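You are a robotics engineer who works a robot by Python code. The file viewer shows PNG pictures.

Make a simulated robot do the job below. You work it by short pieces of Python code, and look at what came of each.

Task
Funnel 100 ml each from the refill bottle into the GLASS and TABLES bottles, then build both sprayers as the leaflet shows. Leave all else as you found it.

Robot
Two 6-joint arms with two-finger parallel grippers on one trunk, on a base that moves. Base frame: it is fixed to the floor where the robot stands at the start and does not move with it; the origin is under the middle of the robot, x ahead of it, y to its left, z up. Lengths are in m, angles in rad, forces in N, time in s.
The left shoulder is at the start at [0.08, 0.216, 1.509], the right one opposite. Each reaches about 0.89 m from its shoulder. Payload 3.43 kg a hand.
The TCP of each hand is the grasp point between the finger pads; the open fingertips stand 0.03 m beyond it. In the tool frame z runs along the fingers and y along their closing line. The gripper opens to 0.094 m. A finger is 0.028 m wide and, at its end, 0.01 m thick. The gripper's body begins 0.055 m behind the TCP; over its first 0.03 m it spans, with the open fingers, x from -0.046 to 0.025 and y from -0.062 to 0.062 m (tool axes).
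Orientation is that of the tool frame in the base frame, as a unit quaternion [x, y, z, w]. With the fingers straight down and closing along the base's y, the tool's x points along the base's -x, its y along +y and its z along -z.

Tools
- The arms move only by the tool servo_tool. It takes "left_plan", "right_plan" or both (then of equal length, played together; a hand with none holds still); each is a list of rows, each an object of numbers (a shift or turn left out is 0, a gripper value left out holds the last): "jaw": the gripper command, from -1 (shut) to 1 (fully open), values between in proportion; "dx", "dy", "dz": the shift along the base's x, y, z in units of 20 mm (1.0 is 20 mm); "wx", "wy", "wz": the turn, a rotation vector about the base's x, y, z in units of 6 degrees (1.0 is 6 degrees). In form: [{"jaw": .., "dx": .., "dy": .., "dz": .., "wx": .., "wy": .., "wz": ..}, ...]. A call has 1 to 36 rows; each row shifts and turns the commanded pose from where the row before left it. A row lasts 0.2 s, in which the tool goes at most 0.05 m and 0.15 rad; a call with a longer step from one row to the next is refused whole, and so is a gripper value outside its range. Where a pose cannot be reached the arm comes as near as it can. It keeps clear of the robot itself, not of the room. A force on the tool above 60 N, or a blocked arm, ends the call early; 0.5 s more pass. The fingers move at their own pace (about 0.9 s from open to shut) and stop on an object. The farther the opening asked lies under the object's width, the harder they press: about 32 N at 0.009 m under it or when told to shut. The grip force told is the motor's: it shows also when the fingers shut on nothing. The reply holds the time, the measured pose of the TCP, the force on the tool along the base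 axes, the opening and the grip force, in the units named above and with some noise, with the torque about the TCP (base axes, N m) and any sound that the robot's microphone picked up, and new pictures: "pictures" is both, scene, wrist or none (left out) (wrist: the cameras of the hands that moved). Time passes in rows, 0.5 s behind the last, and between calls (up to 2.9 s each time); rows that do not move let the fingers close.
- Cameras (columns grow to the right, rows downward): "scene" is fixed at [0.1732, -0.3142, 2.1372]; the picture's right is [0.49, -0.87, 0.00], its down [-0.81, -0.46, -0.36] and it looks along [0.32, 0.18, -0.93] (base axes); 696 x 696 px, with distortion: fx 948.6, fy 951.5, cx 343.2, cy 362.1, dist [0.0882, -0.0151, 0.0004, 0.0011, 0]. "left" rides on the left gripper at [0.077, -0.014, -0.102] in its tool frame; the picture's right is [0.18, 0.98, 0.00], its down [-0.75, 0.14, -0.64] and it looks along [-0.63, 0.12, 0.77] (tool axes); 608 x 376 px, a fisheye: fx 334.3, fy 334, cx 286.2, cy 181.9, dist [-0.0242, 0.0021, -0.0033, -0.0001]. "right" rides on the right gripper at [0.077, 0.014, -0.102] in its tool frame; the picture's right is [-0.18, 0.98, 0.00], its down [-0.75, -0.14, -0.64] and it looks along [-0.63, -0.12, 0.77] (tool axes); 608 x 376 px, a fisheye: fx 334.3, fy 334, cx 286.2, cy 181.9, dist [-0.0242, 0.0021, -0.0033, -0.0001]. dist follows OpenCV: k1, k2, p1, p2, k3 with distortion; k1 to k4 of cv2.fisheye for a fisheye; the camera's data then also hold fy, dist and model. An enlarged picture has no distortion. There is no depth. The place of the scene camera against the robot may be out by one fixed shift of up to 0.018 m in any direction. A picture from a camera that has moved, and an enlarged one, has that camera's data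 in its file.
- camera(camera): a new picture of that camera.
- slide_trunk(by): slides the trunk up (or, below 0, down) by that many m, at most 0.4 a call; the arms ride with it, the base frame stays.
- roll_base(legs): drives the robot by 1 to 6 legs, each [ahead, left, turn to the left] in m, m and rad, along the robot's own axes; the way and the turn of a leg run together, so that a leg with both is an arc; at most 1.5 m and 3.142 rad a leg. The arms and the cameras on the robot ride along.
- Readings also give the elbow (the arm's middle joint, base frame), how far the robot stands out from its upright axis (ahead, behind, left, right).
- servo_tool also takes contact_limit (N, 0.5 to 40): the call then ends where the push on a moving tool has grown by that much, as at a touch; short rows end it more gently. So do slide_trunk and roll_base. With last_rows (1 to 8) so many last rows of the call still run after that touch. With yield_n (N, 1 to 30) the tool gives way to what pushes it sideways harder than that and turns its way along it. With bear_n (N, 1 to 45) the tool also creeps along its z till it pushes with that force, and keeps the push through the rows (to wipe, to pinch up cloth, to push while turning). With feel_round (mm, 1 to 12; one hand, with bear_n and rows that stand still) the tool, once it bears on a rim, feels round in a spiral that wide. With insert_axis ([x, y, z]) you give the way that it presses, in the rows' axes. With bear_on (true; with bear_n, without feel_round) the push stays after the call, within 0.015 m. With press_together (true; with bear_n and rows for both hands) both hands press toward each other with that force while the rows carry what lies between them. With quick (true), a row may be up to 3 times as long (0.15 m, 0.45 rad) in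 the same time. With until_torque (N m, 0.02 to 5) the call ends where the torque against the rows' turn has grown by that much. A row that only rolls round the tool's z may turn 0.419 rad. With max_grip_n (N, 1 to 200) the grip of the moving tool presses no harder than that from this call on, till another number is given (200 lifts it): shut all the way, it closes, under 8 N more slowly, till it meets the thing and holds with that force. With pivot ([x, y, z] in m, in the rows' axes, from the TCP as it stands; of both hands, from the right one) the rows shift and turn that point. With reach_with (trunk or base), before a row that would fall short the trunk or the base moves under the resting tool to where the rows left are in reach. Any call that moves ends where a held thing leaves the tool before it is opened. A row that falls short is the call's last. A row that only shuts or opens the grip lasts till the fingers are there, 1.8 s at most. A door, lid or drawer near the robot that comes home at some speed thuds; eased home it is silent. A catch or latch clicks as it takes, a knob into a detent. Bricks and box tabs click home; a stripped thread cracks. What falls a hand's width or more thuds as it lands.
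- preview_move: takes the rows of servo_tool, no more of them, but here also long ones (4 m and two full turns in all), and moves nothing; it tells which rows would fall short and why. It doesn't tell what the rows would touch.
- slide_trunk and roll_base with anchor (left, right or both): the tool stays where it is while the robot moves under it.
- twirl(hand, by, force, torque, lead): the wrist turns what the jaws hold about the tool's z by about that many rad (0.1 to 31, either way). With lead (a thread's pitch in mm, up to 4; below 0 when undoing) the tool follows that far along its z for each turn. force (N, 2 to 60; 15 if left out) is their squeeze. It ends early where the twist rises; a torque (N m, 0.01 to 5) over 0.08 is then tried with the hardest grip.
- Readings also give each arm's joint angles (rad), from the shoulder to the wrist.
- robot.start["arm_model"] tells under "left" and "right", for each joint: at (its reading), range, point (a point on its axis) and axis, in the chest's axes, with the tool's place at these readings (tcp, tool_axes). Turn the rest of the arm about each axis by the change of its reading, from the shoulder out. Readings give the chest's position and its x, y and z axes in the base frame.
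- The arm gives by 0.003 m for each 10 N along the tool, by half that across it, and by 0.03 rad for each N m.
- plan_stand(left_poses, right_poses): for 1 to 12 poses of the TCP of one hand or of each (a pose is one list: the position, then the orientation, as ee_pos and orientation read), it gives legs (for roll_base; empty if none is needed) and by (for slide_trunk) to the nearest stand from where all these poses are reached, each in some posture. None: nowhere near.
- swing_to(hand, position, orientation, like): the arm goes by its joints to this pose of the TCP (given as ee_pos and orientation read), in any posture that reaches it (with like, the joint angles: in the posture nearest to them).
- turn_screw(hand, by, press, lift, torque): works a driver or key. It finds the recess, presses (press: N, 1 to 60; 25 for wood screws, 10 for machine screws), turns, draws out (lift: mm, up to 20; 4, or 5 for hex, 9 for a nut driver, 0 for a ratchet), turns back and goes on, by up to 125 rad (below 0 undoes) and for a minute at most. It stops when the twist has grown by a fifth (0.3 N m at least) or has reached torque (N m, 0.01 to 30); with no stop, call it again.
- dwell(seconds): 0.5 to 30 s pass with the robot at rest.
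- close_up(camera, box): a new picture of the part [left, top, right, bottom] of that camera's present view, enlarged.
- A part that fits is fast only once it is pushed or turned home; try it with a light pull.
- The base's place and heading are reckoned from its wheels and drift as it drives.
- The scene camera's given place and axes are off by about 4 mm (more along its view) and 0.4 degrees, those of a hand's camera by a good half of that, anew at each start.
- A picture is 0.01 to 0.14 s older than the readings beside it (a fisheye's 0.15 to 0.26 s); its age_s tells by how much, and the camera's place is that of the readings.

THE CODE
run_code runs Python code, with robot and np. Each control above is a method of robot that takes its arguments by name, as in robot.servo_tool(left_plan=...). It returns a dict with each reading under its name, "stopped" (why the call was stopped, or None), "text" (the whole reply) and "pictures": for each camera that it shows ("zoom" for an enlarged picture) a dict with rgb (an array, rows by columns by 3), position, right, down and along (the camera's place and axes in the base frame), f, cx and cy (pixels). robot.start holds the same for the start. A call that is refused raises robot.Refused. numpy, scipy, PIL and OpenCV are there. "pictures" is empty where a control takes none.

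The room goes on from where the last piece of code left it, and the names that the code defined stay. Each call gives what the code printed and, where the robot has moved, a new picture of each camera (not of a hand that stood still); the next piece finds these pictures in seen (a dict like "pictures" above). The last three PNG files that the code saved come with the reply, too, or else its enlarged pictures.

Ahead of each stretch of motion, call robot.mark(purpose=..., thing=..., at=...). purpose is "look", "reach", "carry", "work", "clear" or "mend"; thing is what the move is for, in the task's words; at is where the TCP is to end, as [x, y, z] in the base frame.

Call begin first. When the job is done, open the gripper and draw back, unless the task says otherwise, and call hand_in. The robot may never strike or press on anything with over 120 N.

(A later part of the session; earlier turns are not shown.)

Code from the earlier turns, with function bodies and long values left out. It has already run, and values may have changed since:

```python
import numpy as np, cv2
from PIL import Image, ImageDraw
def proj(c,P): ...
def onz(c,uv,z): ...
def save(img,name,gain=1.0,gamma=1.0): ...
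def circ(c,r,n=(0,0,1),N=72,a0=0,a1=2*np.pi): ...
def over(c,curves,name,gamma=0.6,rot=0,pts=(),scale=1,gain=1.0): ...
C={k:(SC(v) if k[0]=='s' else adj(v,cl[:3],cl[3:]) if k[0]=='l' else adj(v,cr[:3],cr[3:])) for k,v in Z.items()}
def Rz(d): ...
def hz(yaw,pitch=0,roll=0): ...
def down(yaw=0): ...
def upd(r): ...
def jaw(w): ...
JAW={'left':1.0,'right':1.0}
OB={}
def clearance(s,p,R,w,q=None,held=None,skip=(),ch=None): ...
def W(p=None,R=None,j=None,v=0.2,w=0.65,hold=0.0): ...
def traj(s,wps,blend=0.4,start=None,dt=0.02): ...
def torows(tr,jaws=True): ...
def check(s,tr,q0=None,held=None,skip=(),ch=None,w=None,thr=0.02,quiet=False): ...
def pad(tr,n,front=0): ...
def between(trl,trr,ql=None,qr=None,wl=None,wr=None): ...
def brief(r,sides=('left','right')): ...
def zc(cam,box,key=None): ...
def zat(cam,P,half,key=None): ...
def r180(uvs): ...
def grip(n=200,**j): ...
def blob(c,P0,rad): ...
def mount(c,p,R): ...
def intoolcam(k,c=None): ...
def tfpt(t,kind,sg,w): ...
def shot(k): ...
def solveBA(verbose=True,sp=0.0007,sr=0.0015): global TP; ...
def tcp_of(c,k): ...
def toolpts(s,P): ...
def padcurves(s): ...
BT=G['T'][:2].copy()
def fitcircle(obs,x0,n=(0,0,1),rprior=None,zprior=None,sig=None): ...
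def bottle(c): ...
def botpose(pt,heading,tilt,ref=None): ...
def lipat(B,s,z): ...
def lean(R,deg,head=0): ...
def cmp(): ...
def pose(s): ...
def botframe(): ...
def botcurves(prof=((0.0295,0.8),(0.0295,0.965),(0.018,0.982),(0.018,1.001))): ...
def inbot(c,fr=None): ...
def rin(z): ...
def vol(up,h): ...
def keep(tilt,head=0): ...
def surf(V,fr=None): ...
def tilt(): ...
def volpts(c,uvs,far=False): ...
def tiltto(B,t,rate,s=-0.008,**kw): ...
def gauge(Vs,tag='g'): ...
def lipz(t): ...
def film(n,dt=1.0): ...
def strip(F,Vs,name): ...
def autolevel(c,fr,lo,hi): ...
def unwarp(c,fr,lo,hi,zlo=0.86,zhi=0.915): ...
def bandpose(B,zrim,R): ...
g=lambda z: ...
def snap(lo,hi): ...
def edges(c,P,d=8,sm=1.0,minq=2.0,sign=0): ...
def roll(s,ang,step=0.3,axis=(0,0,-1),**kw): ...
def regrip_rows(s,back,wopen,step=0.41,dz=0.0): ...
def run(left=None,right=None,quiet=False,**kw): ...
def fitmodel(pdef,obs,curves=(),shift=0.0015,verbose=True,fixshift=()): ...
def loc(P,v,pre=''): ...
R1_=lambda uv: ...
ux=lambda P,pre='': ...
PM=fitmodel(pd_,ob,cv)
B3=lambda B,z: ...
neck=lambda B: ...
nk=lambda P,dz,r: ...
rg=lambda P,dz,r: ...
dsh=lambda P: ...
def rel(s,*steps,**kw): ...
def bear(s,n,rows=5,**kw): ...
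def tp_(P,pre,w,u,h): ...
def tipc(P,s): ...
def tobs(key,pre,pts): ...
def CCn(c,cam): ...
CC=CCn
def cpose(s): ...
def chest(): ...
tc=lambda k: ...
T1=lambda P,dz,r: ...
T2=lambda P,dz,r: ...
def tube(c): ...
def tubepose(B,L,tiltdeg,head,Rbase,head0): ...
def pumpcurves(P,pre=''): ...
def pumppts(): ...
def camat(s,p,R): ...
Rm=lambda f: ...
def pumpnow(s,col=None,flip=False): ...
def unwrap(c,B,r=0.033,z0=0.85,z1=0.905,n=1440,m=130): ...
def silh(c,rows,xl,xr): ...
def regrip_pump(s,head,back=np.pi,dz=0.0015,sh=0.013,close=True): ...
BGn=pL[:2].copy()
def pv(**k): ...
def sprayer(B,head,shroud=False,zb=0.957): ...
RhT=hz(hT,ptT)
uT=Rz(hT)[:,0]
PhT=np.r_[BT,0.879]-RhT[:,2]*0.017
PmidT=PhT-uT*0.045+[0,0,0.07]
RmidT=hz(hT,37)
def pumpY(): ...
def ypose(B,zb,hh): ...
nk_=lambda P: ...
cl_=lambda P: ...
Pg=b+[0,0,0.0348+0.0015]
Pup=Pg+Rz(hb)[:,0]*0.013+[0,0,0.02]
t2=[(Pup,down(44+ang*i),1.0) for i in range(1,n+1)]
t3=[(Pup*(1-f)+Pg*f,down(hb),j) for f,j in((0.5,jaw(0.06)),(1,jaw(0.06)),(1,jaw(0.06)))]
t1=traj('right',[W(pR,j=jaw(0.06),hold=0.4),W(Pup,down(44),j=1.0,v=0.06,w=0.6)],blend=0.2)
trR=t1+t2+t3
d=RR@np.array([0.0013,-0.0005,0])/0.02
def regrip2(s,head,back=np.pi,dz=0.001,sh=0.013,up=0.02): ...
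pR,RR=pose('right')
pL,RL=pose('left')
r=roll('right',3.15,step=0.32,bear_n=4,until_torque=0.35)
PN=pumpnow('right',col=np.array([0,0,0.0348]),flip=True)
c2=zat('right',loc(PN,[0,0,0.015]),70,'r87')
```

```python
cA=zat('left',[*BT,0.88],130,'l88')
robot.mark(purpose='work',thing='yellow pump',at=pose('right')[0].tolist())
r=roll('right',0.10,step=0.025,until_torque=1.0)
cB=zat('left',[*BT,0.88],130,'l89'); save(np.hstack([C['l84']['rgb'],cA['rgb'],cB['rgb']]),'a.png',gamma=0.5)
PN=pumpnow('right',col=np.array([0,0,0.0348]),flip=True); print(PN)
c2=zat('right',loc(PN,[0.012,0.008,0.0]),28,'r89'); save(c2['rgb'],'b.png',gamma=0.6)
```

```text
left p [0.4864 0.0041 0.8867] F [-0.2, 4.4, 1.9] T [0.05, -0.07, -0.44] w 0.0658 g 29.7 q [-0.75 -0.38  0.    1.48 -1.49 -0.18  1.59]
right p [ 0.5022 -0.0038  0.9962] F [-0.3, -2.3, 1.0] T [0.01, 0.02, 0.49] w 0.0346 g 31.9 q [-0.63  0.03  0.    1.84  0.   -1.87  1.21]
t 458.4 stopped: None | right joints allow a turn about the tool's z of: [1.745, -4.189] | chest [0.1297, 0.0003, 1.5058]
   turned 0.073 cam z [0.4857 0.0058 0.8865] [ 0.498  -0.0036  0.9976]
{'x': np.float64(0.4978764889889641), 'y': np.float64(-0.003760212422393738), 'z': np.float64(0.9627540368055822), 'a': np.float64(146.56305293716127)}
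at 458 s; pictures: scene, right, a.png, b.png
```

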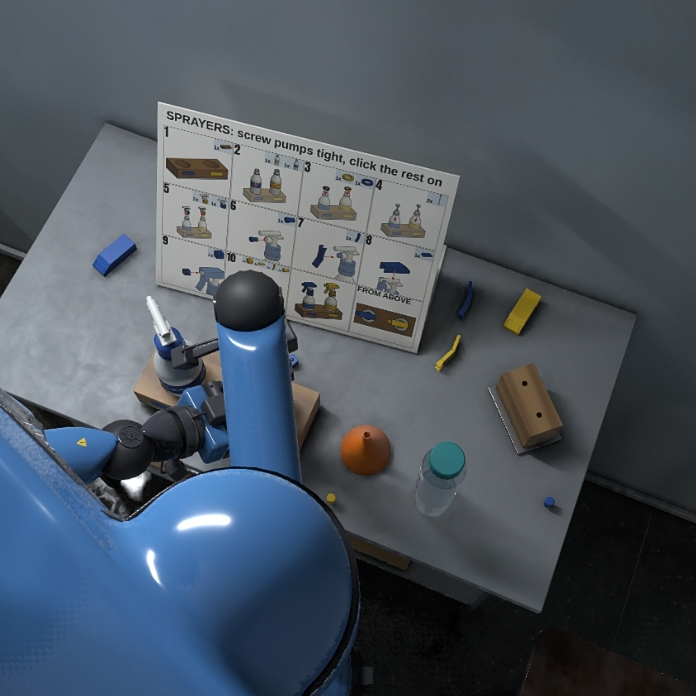

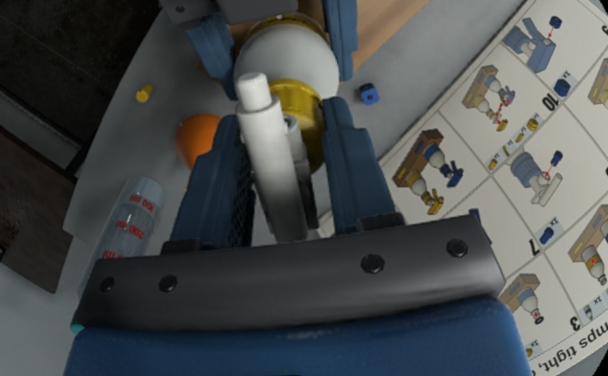

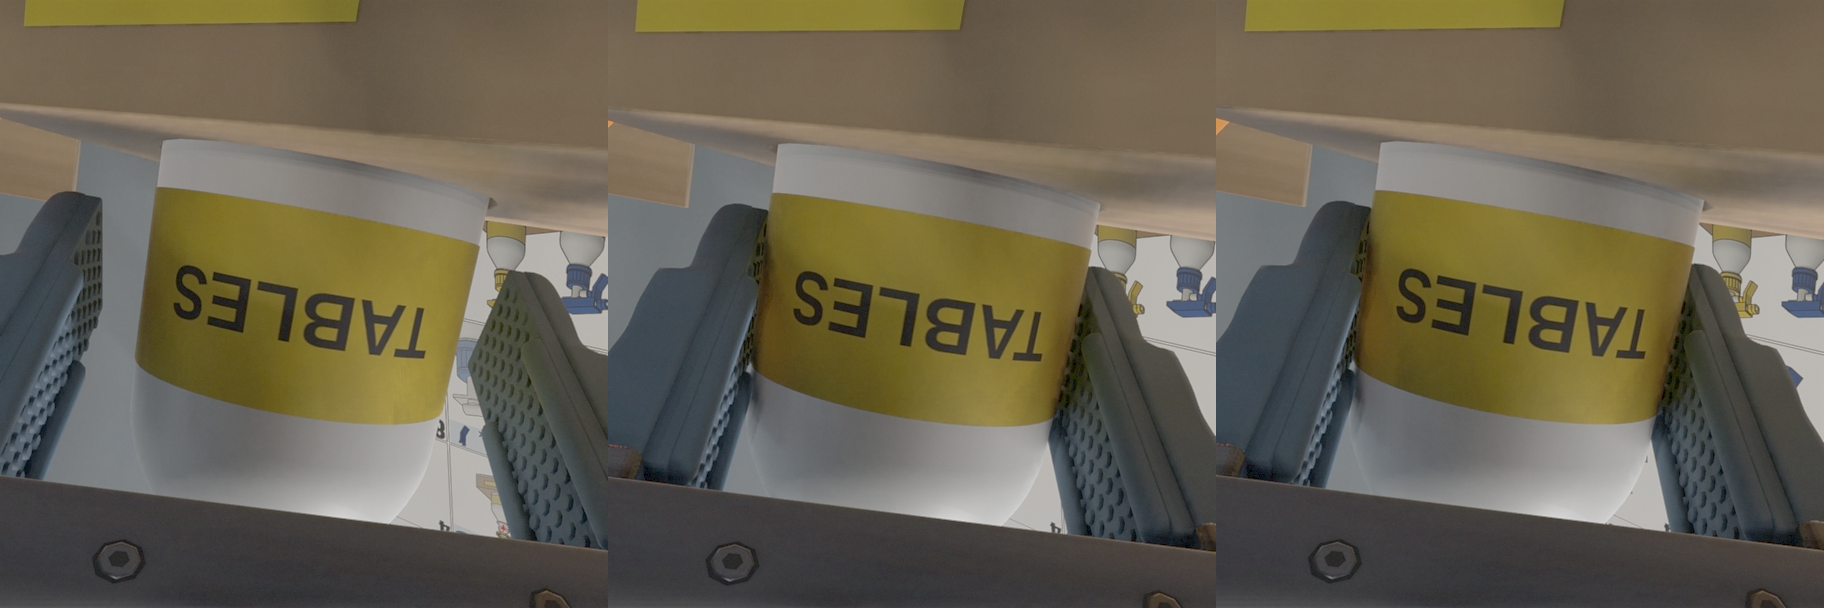

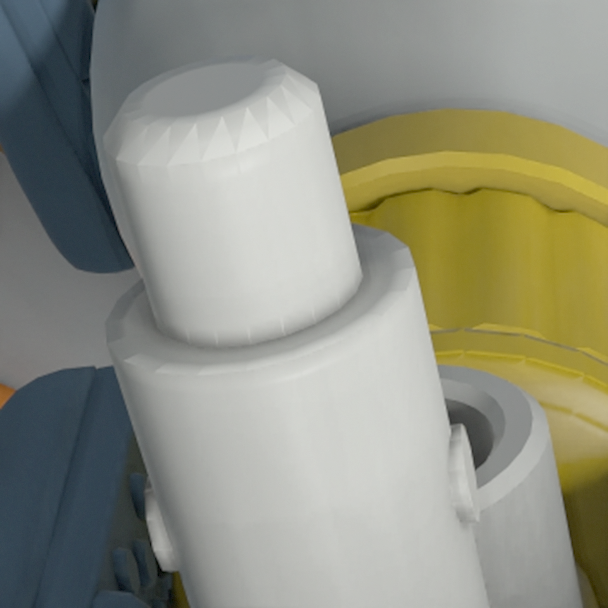

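```python
pR,RR=pose('right'); pL,RL=pose('left')
BTn=np.array([0.4995,-0.0025]); OB['yspray']=sprayer(BTn,146.0); OB['bspray']=sprayer(BGn,56.7)
BP=np.array([0.5829,-0.4062]); ZP=0.957+PM['cz']
def pv2(trs):
    "preview with long rows between key poses"
    n=max(len(t) for t in trs.values())-1
    t=robot.preview_move(**{s+'_plan':torows(pad(tr,n)) for s,tr in trs.items()})['text']
    return 'ok' if 'every row is in reach' in t else t[:330]
Lk=[(pL,RL,1.0),(pL,RL,1.0),(pL,RL,1.0),(PmidT,RmidT,1.0),(np.array([0.425,0.075,1.015]),hz(285,78),0.5),(np.r_[BGn,0.993],down(236.7),-0.27),(np.r_[BGn,0.993],down(320),-0.27),(np.r_[BGn,0.993],down(40),-0.27)]
for h in (34,38,42,46):
  for pt in (0,8):
    Ri=hz(h,pt); u=Rz(h)[:,0]; Pi=lambda d:np.r_[BGn,ZP]-u*d-Ri[:,2]*0.0295
    Rk=[(pR,RR,0.3),(pR+Rz(-33)[:,0]*0.05,RR,0.3),(np.array([0.58,-0.2,1.06]),down(-30),0.3)]+[(np.array([0.45,-0.2,1.06]),hz(0,50),-0.7)]*5+[(np.array([0.41,-0.07,1.07]),hz(h,25),-0.7),(Pi(0.075)+[0,0,0.03],hz(h,pt+8),-0.7),(Pi(0.05),Ri,-0.7),(Pi(0.022),Ri,-0.7)]
    print(h,pt,pv2(dict(left=Lk,right=Rk)))
    o,_=clearance('right',Pi(0.022),Ri,0.012); o2,_=clearance('right',Pi(0.05),Ri,0.012); print('    ',round(o[('body','yspray')],4),round(o2[('body','yspray')],4))
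```

```text
34 0 right hand would fall short: row 2, 9, 10, 11 (row 2: joint 5 at its end (1 is at the shoulder); short by 0.035 m and 0.017 rad; no clear posture reaches the last pose from here; it does with the base 0.0 m ahead and 0.1 to the left; with reach_with the robot looks for a place from which the rows are in reach)
     0.0361 0.0558
34 8 right hand would fall short: row 2, 9, 10, 11 (row 2: joint 5 at its end (1 is at the shoulder); short by 0.035 m and 0.017 rad; no clear posture reaches the last pose from here; it does with the base 0.0 m ahead and 0.1 to the left; it does with the tool turned by [-0.157, 0.332, 0.367] rad about the base axes; with reach_with 
     0.0347 0.0531
38 0 right hand would fall short: row 2, 9, 10, 11 (row 2: joint 5 at its end (1 is at the shoulder); short by 0.035 m and 0.017 rad; no clear posture reaches the last pose from here; it does with the base 0.0 m ahead and 0.1 to the left; with reach_with the robot looks for a place from which the rows are in reach)
     0.0278 0.0476
38 8 right hand would fall short: row 2, 9, 10, 11 (row 2: joint 5 at its end (1 is at the shoulder); short by 0.035 m and 0.017 rad; no clear posture reaches the last pose from here; it does with the base 0.0 m ahead and 0.1 to the left; it does with the tool turned by [-0.175, 0.314, 0.367] rad about the base axes; with reach_with 
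     0.0267 0.0449
42 0 right hand would fall short: row 2, 9, 10, 11 (row 2: joint 5 at its end (1 is at the shoulder); short by 0.035 m and 0.017 rad; no clear posture reaches the last pose from here; it does with the base 0.0 m ahead and 0.1 to the left; with reach_with the robot looks for a place from which the rows are in reach)
     0.0196 0.0399
42 8 right hand would fall short: row 2, 9, 10, 11 (row 2: joint 5 at its end (1 is at the shoulder); short by 0.035 m and 0.017 rad; no clear posture reaches the last pose from here; it does with the base 0.0 m ahead and 0.1 to the left; it does with the tool turned by [-0.349, 0.384, 0.017] rad about the base axes; with reach_with 
     0.0188 0.037
46 0 right hand would fall short: row 2, 9, 10, 11 (row 2: joint 5 at its end (1 is at the shoulder); short by 0.035 m and 0.017 rad; the last pose is in reach with the trunk moved by -0.1 m; with reach_with the robot looks for a place from which the rows are in reach)
     0.0113 0.0328
46 8 right hand would fall short: row 2 (row 2: joint 5 at its end (1 is at the shoulder); short by 0.035 m and 0.017 rad; the last pose is in reach with the trunk moved by -0.05 m; with reach_with the robot looks for a place from which the rows are in reach)
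     0.0109 0.0298
at 458 s; pictures: scene
```

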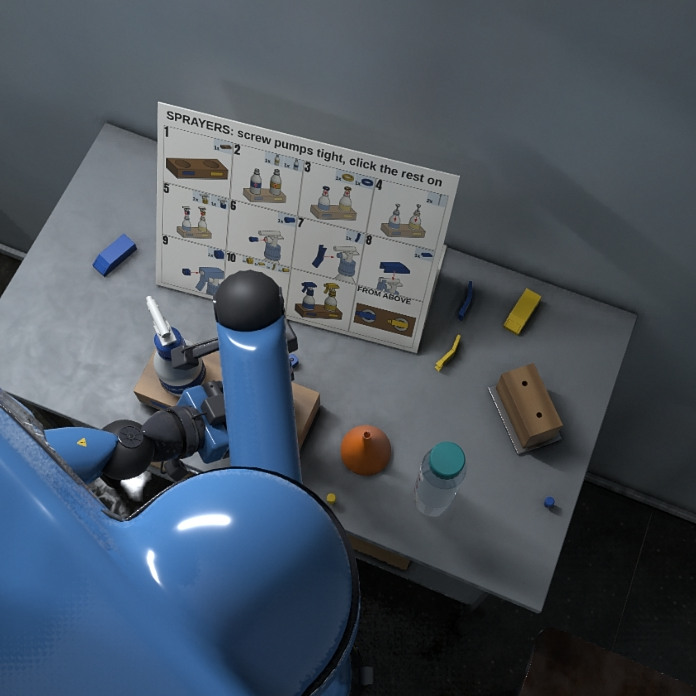

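```python
pR,RR=pose('right'); pL,RL=pose('left')
Rp=hz(5,98); head_t=np.array([-0.006,0,0.0275]); ZH=0.8003+0.0175
Ppk=np.r_[BP,ZH]-Rp@head_t; Phov=Ppk+[0,0,0.03]
rear=Rz(146.6+180)[:,0]
trR=traj('right',[W(pR,j=jaw(0.058),hold=0.5),W(pR+rear*0.05+[0,0,0.008],RR,v=0.12),W([0.625,-0.16,1.03],hz(-25,88),j=jaw(0.035),v=0.22),W([0.625,-0.33,1.0],hz(-5,92),v=0.22),W(Ppk+[0.005,0.005,0.09],Rp,v=0.22),W(Phov,Rp,v=0.12,hold=0.3)])
qR=check('right',trR[2:],thr=0.03)
RgL=down(236.7); PgL=np.r_[BGn,0.957+0.0348+0.001]; b=Rz(236.7)[:,0]
trL=traj('left',[W(pL,hold=0.8),W(pL,j=jaw(0.088),hold=0.5),W(PhT-uT*0.015+[0,0,0.015],RhT,v=0.08),W(PmidT,RmidT,v=0.12),W([0.42,0.045,1.0],hz(325,55),j=jaw(0.06),v=0.12),W([0.425,0.072,1.015],hz(285,78),v=0.12),W(PgL+b*0.045+[0,0,0.012],down(240),v=0.12),W(PgL,RgL,v=0.1,hold=0.3)])
qL=check('left',trL[7:],thr=0.03); between(trL[2:],trR[2:]); print(len(trL),pv(left=trL,right=trR))
```

```text
right rows 19 ikerr 0.0000@11 margin 0.10 max dq 0.19 q_end [ 0.44  0.29  0.    1.11 -0.07 -1.52 -0.52]
   near: [('fing', 'yspray', np.float64(7.6), 2), ('fing', 'tables', np.float64(11.8), 2), ('fing', 'bpiston', np.float64(25.7), 18)]
left rows 25 ikerr 0.0000@12 margin 0.12 max dq 0.35 q_end [-0.28 -0.18  0.    2.03 -0.   -1.86 -1.87]
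   near: [('fing', 'tables', np.float64(9.0), 0), ('fing', 'stand', np.float64(9.1), 0), ('fing', 'bspray', np.float64(10.4), 22), ('fing', 'glass', np.float64(12.6), 25), ('fing', 'yspray', np.float64(22.9), 5), ('body', 'yspray', np.float64(23.3), 4), ('body', 'glass', np.float64(24.0), 0), ('body', 'bspray', np.float64(25.7), 24), ('body', 'tables', np.float64(26.0), 0)]
   between arms (np.float64(0.0347), 0, 'body', 'fing')
33 ok
at 458 s; pictures: scene
```

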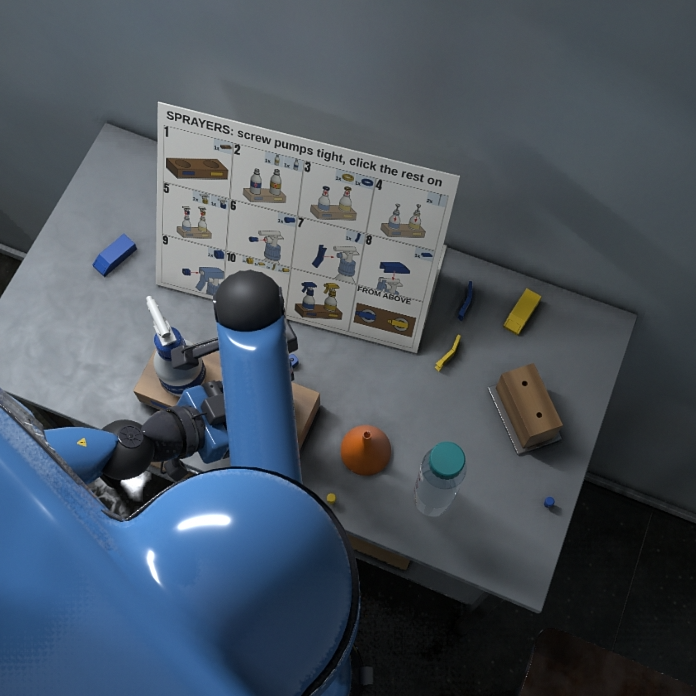

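```python
trR=traj('right',[W(pR,j=jaw(0.058),hold=0.6),W(pR+rear*0.055+[0,0,0.008],RR,v=0.12),W(pR+rear*0.075+[0,0,0.012],RR,v=0.18),W([0.625,-0.16,1.03],hz(-25,88),j=jaw(0.035),v=0.22),W([0.625,-0.33,1.0],hz(-5,92),v=0.22),W(Ppk+[0.005,0.005,0.09],Rp,v=0.22),W(Phov,Rp,v=0.12,hold=0.3)])
trL=traj('left',[W(pL,hold=0.9),W(pL,j=jaw(0.088),hold=0.6),W(PhT-uT*0.015+[0,0,0.015],RhT,v=0.08),W(PmidT,RmidT,v=0.1)])
robot.mark(purpose='reach',thing='blue piston',at=Phov.tolist())
r=run(left=trL,right=trR)
c2=zat('left',[*BTn,0.98],65,'l90'); save(np.rot90(c2['rgb'],2),'a.png',gamma=0.5)
def pistc(B,z0=0.8003): return [circ([*B[:2],z0+0.021],0.0065),circ([*B[:2],z0+0.014],0.0065),circ([*B[:2],z0],0.00525)]
c=zat('right',[*BP,0.812],26,'r90'); over(c,pistc(BP),'b.png',gamma=0.5)
s_=zat('scene',[*BP,0.812],20,'s90'); over(s_,pistc(BP),'c.png',gamma=0.6)
```

```text
left p [0.4504 0.0244 0.9574] F [-0.6, 0.5, 1.0] T [0.02, -0.05, 0.0] w 0.0879 g 0.1 q [-0.84 -0.55  0.    1.93 -0.54 -0.54  0.68]
right p [ 0.5862 -0.4078  0.8765] F [-0.7, 0.3, -0.2] T [0.03, 0.01, -0.03] w 0.0346 g 0.0 q [ 0.44  0.3   0.    1.1  -0.07 -1.52 -0.5 ]
t 463.3 stopped: None | left joints allow a turn about the tool's z of: [3.665, -2.269] / right joints allow a turn about the tool's z of: [3.491, -2.443] | chest [0.1298, -0.0002, 1.5058]
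   left err mm [ 1.5 -1.   0.2] deg [-0.02 -0.12  1.11]
   right err mm [ 1.7 -0.2 -0.3] deg [ 0.18  0.25 -0.83]
at 463 s; pictures: scene, right, left, a.png, b.png, c.png
```

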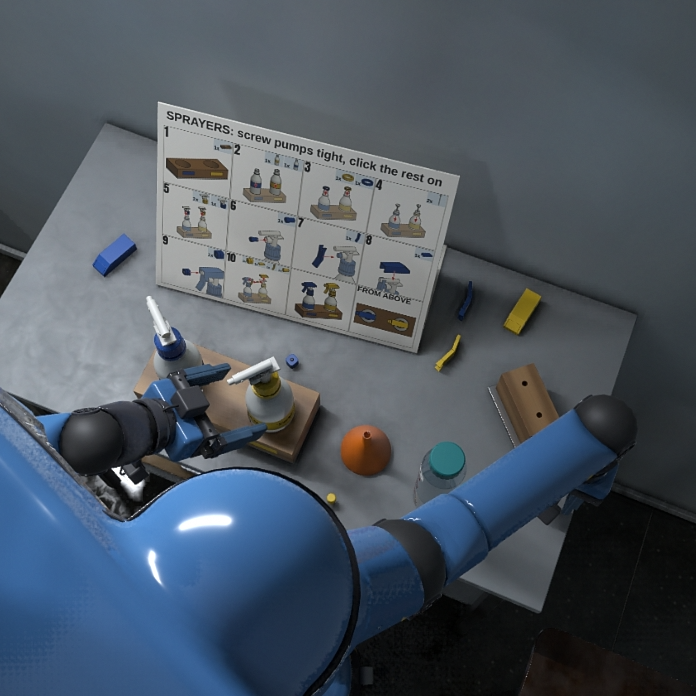

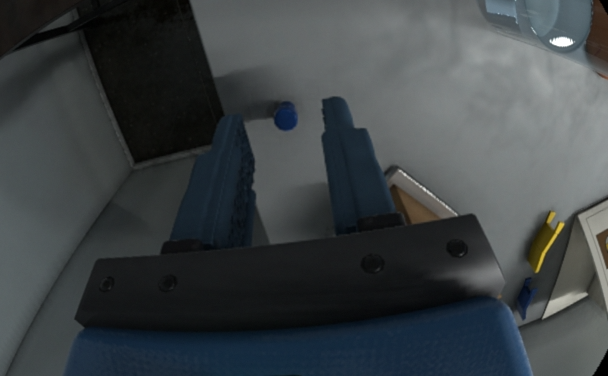

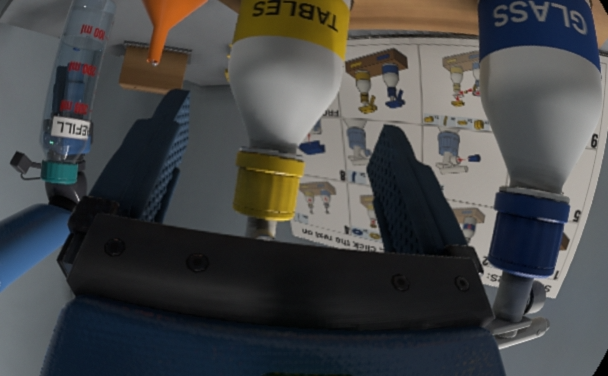

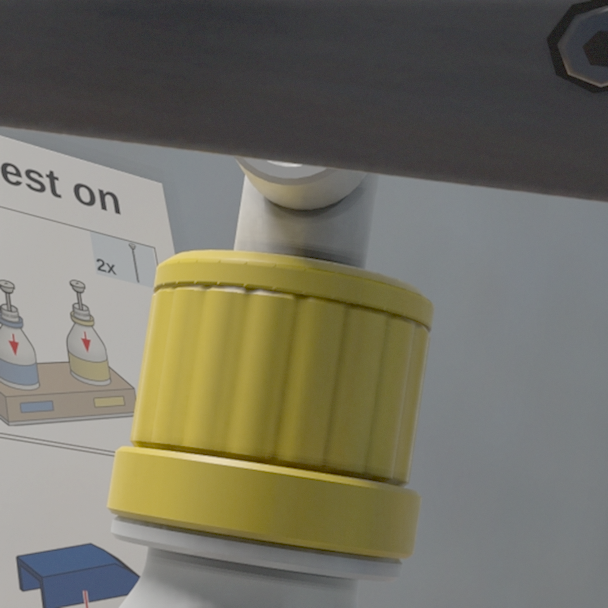

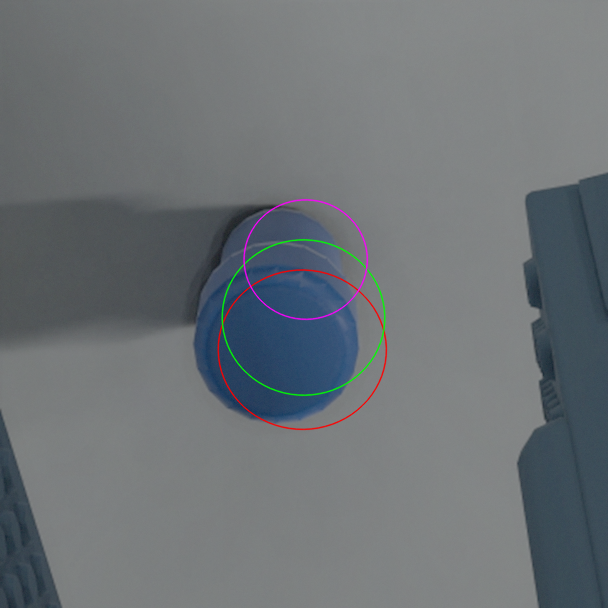

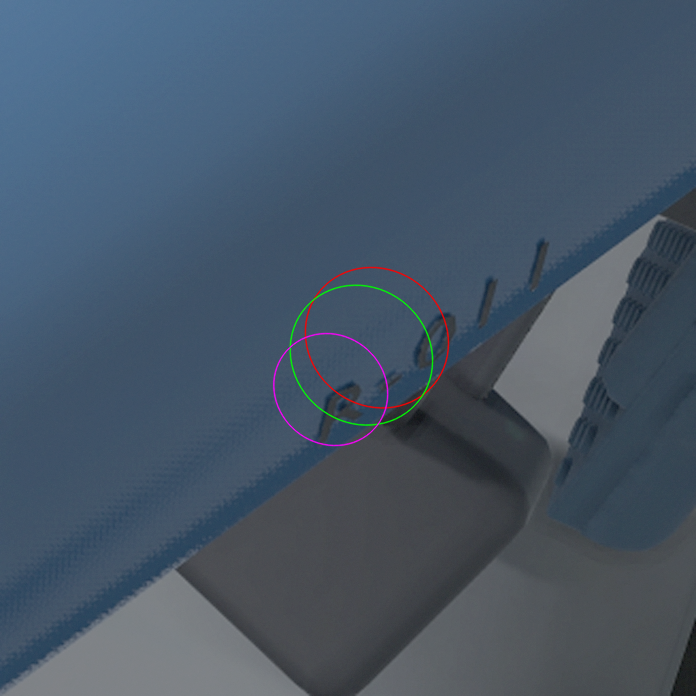

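```python
YPi=np.array([0.4366,-0.1363])
s_=zat('scene',[*YPi,0.812],12,'s91'); over(s_,pistc(YPi),'a.png',gamma=0.6)
full=CC(robot.camera(camera='left')['pictures']['left'],'left'); print(proj(full,[[*YPi,0.81],[*BP,0.81]]))
c=zc('left',[420,115,490,185],'l91'); save(np.rot90(c['rgb'],2),'b.png',gamma=0.6)
# older pictures that hold a piston
ims=[]
for k,cc in C.items():
    for nm,B in(('y',YPi),('b',BP)):
        P=np.r_[B,0.811]; v=P-np.array(cc['position']); 
        if v@np.array(cc['along'])<=0: continue
        u=proj(cc,P)[0]; H,Wd=cc['rgb'].shape[:2]
        if 20<u[0]<Wd-20 and 20<u[1]<H-20:
            sc_=np.linalg.norm(proj(cc,P+[0,0,0.001])[0]-u); 
            if sc_>1.2: print(k,nm,np.round(u),round(sc_,2))
```

```text
[[106.4511 -54.6725]
 [ 77.0666  43.0581]]
rA y [164. 232.] 1.26
lB b [191.  55.] 1.65
rB b [303. 422.] 2.02
lE b [256. 323.] 1.41
rF y [547. 144.] 2.04
r1_ref b [294. 330.] 1.57
l5_p1 b [214. 447.] 2.19
l7_f y [159.  89.] 2.7
l7_f b [425. 421.] 1.82
l18 y [448. 183.] 1.34
l19 y [459. 236.] 1.51
l40 b [ 32. 318.] 2.6
l41 b [ 34. 287.] 2.78
l42 b [ 34. 287.] 2.78
l43 b [ 34. 287.] 2.78
r86 y [559. 386.] 2.34
r90 b [303. 304.] 4.35
s90 b [354. 363.] 3.31
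s91 y [351. 355.] 2.5
at 463 s; pictures: a.png, b.png
```

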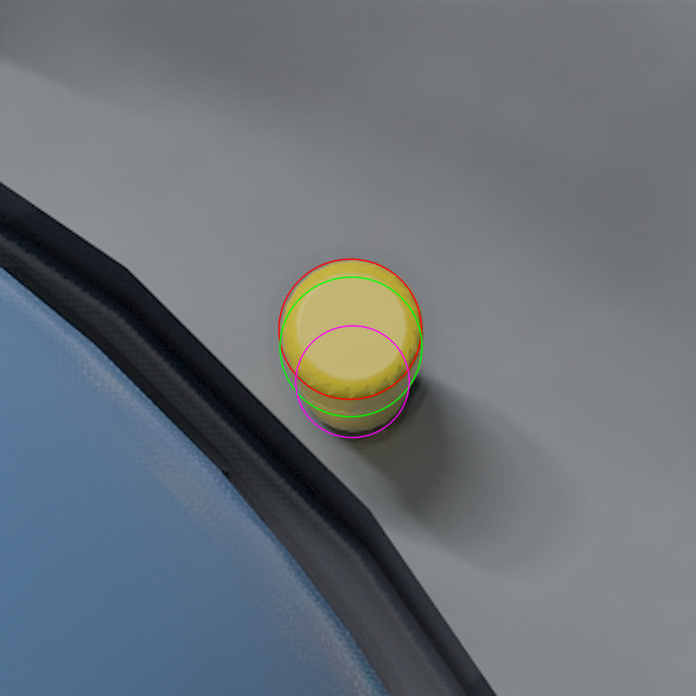

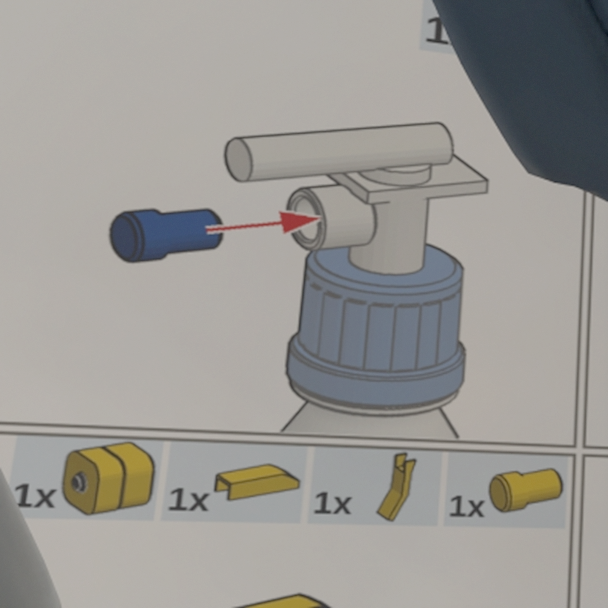

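```python
ims=[]
for k,B in(('l7_f',YPi),('l7_f',BP),('l5_p1',BP),('rB',BP),('rF',YPi),('l41',BP)):
    cc=C[k]; over(cc,pistc(B),'t.png',gamma=0.5,scale=4); im=np.array(Image.open('t.png')); u=(proj(cc,np.r_[B,0.811])[0]*4).astype(int)
    im=np.pad(im,((200,200),(200,200),(0,0))); ims.append(im[u[1]:u[1]+400,u[0]:u[0]+400])
Image.fromarray(np.vstack([np.hstack(ims[:3]),np.hstack(ims[3:])])).save('a.png')
import os; os.remove('t.png')
```

```text
at 463 s; pictures: a.png
```

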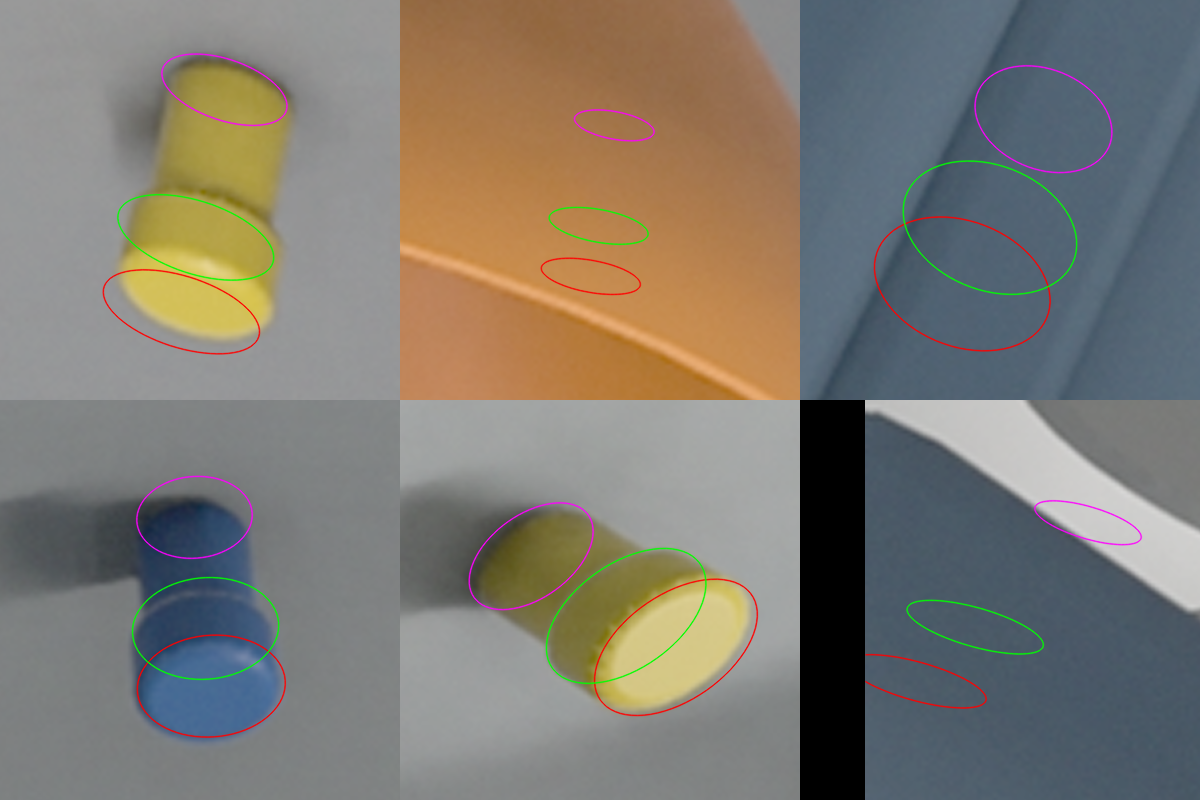

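```python
PL,PH,PR_,PS=0.0193,0.0127,0.0063,0.0052
def pistc(B,z0=0.8003): return [circ([*B[:2],z0+PL-0.0008],PR_),circ([*B[:2],z0+PH+0.0005],PR_),circ([*B[:2],z0+0.0005],PS)]
BPn=onz(C['r90'],(276,343),0.8003+PL-0.0008); print(BPn)
c=zat('left',[*BP,0.83],26,'l92'); over(c,pistc(BPn)+padcurves('right'),'a.png',gamma=0.45)
```

```text
[ 0.583  -0.4083  0.8188]
at 463 s; pictures: a.png
```

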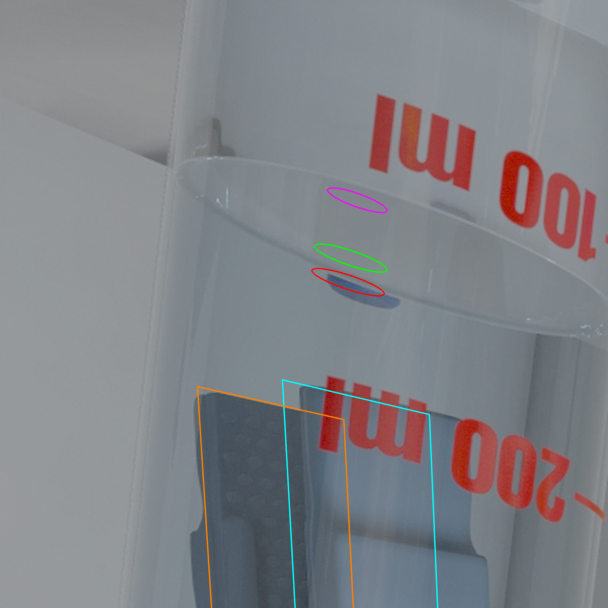

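```python
tip_t=np.array([-0.006,0,0.0295])
Ppk=np.r_[BPn[:2],0.8003+PL-0.0056]-Rp@tip_t
pR,RR=pose('right'); print(Ppk-pR)
trR=traj('right',[W(Ppk+[0,0,0.015],Rp,j=jaw(0.026),v=0.05),W(Ppk,Rp,v=0.04,hold=0.3)],blend=0.2)
trL=traj('left',[W([0.42,0.045,1.0],hz(325,55),j=jaw(0.06),v=0.12),W([0.425,0.072,1.015],hz(285,78),v=0.12),W(PgL+b*0.045+[0,0,0.012],down(240),v=0.12),W(PgL,RgL,v=0.1,hold=0.3)])
qL=check('left',trL,thr=0.02)
robot.mark(purpose='reach',thing='blue piston',at=Ppk.tolist())
r=run(left=trL,right=trR)
c=zat('right',[*BPn[:2],0.815],36,'r93'); over(c,pistc(BPn)+padcurves('right'),'a.png',gamma=0.5)
PN=pumpnow('left',col=np.array([0,0,0.0358]),flip=True); print(PN)
c2=zat('left',loc(PN,[0,0,0.015]),70,'l93'); over(c2,pumpcurves(PN)+padcurves('left'),'b.png',gamma=0.5)
```

```text
[-0.0013 -0.0019 -0.0315]
left rows 21 ikerr 0.0000@8 margin 0.12 max dq 0.20 q_end [-0.28 -0.18  0.    2.03  0.   -1.86 -1.87]
   near: [('fing', 'bspray', np.float64(10.4), 18), ('fing', 'glass', np.float64(12.6), 21)]
left p [0.4827 0.1358 0.9913] F [0.7, -0.4, 0.6] T [-0.03, -0.02, -0.01] w 0.0595 g 0.1 q [-0.29 -0.18  0.    2.04 -0.   -1.86 -1.87]
right p [ 0.5851 -0.4093  0.8431] F [-0.5, 0.1, -0.1] T [-0.03, 0.0, -0.02] w 0.0255 g 0.0 q [ 0.44  0.34  0.    0.93 -0.07 -1.39 -0.5 ]
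t 467.8 stopped: None | left joints allow a turn about the tool's z of: [1.047, -4.887] / right joints allow a turn about the tool's z of: [3.491, -2.443] | chest [0.1297, -0.0002, 1.5058]
   left err mm [-2.3 -1.1 -3.4] deg [ 0.18  0.01 -0.  ]
   right err mm [-0.1 -0.2  0.1] deg [-0.18  0.15 -0.37]
{'x': np.float64(0.48066412298306427), 'y': np.float64(0.13523609631594413), 'z': np.float64(0.9536316712350108), 'a': np.float64(56.69522187806437)}
at 468 s; pictures: scene, right, left, a.png, b.png
```

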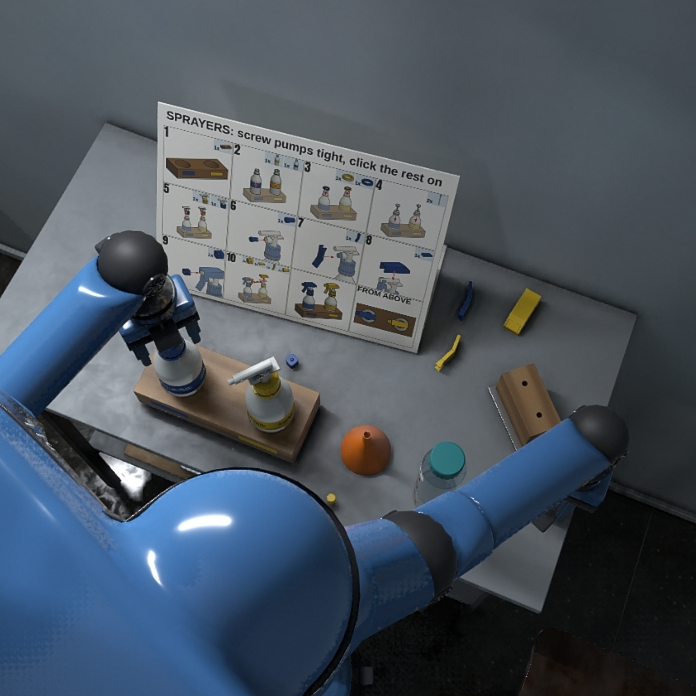

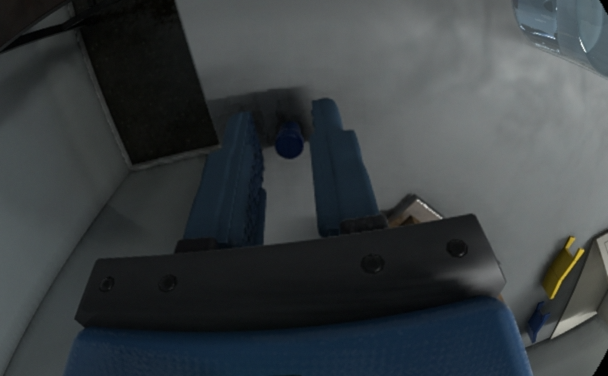

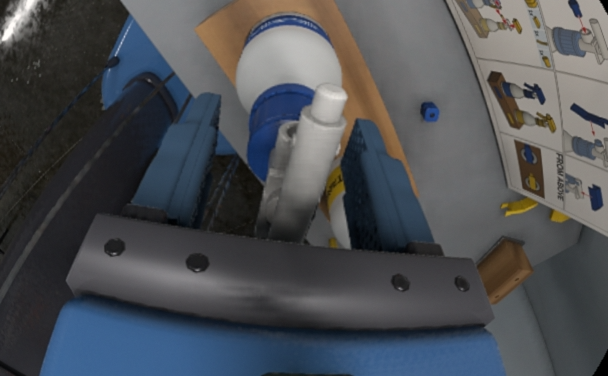

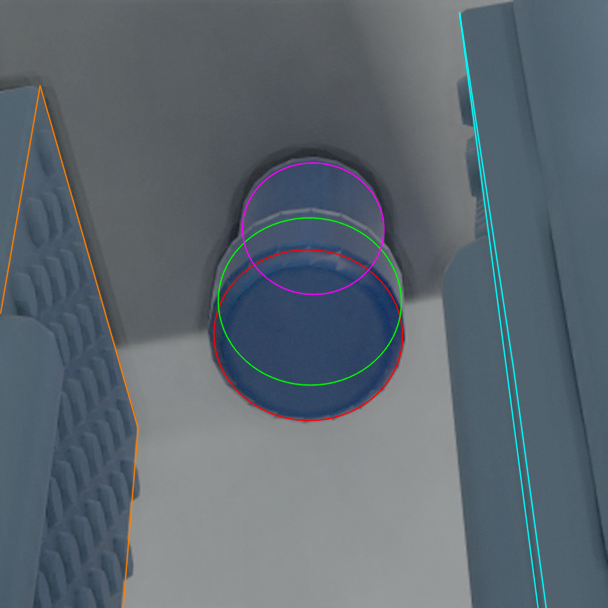

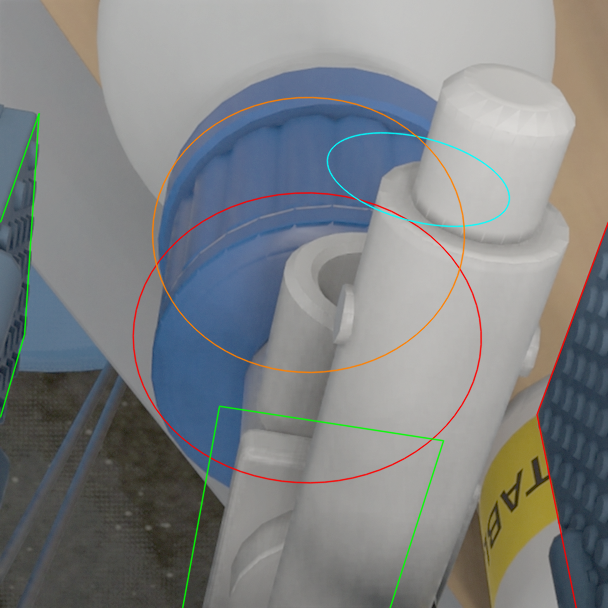

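```python
def fitpump(key,P0,shoulder,collar_top,collar_bot,plate=None,tip=None):
    pd_=dict(x=(P0['x'],0.01),y=(P0['y'],0.01),z=(P0['z'],0.01),a=(P0['a'],5))
    ob=[]
    if plate: ob+=[(key,lambda P,s=s,u=u:loc(P,[PM[u],s*PM['pw'],PM['pz']]),uv) for u,s,uv in plate]
    if tip: ob+=[(key,lambda P:loc(P,[PM['b2'],0,PM['bz']]),tip)]
    cv=[(key,lambda P:circ(loc(P,[0,0,PM['hc']-0.001]),PM['rc'],N=180),collar_top),(key,lambda P:circ(loc(P,[0,0,0]),PM['rc']-0.0003,N=180),collar_bot),
        (key,lambda P:circ(loc(P,[PM['b1'],0,PM['bz']]),PM['rb'],Rz(P['a'])[:,0],N=90),shoulder)]
    return fitmodel(pd_,ob,[c_ for c_ in cv if c_[2]],fixshift=(key,))
F_=fitpump('l93',PN,[(380,185),(400,165),(395,225),(450,255),(520,262),(568,238)],[(165,300),(205,250),(260,218),(320,206),(365,208),(153,370)],[(195,175),(250,130),(320,113),(380,122)],tip=(512,95))
over(c2,pumpcurves(F_),'b.png',gamma=0.5)
pL,RL=pose('left'); print(np.array([F_['x'],F_['y'],F_['z']+0.0358])-pL)
```

```text
{'x': (0.4829, 0.0002), 'y': (0.1348, 0.0003), 'z': (0.9583, 0.0006), 'a': (55.403, 0.2348)}
shifts []
[('l93', (512, 95), [-0.4, -1.9]), ('l93', 'curve', [-1.3, -0.9, 0.6, 1.2, 1.9, -1.2]), ('l93', 'curve', [2.4, 2.7, 1.9, 0.3]), ('l93', 'curve', [-0.3, 0.2, 5.2, 4.5, -0.5, 0.4])]
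[ 0.0022 -0.0003  0.0047]
at 468 s; pictures: b.png
```

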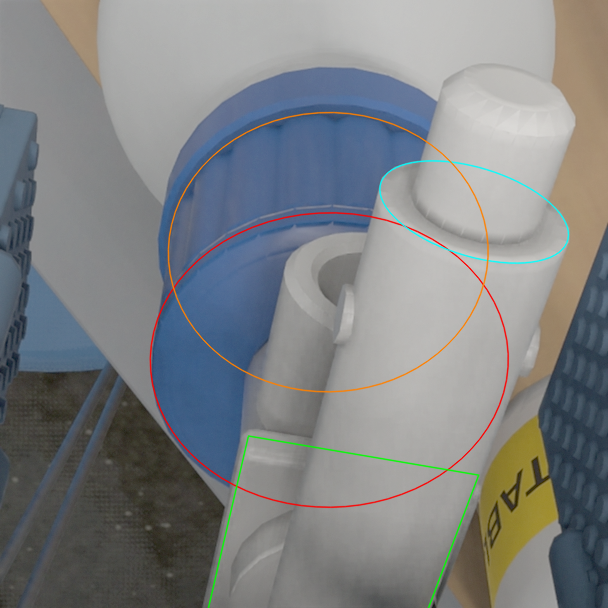

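```python
d=np.array([0.0022,-0.0003,0.0042])/0.02
robot.mark(purpose='reach',thing='blue piston',at=Ppk.tolist())
r=upd(robot.servo_tool(left_plan=[dict(dx=float(d[0]),dy=float(d[1]),dz=float(d[2]),wz=-1.3/6,jaw=jaw(0.05)),{},dict(jaw=-1.0)],right_plan=[dict(jaw=jaw(0.018)),{},dict(jaw=-1.0)],max_grip_n=200)); JAW.update(left=-1.0,right=-1.0); brief(r)
pR,RR=pose('right'); pis_top=RR.T@(np.r_[BPn[:2],0.8003+PL]-pR); pis_ax=RR.T@np.array([0,0,-1.]); print(pis_top,pis_ax)
c=zat('right',[*BPn[:2],0.815],36,'r94'); over(c,pistc(BPn)+padcurves('right'),'a.png',gamma=0.5)
PN=pumpnow('left',col=np.array([0,0,0.0353]),flip=True); print(PN)
c2=zat('left',loc(PN,[0,0,0.015]),70,'l94'); over(c2,pumpcurves(PN)+padcurves('left'),'b.png',gamma=0.5)
```

```text
left p [0.4855 0.1351 0.9963] F [0.2, 0.8, 0.8] T [-0.03, 0.01, -0.02] w 0.0345 g 32.4 q [-0.28 -0.17  0.    2.05 -0.   -1.88 -1.9 ]
right p [ 0.5854 -0.4093  0.8435] F [-0.6, -0.2, -1.2] T [-0.06, 0.04, 0.03] w 0.0116 g 32.2 q [ 0.44  0.34  0.    0.93 -0.07 -1.39 -0.5 ]
t 469.2 stopped: None | left joints allow a turn about the tool's z of: [1.047, -4.887] / right joints allow a turn about the tool's z of: [3.491, -2.443] | chest [0.1297, -0.0002, 1.5058]
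[-0.0052  0.0004  0.0244] [-0.1425  0.0027  0.9898]
{'x': np.float64(0.48322149404120546), 'y': np.float64(0.13662909534547515), 'z': np.float64(0.9592846081608398), 'a': np.float64(55.236148985699025)}
at 469 s; pictures: scene, right, left, a.png, b.png
```

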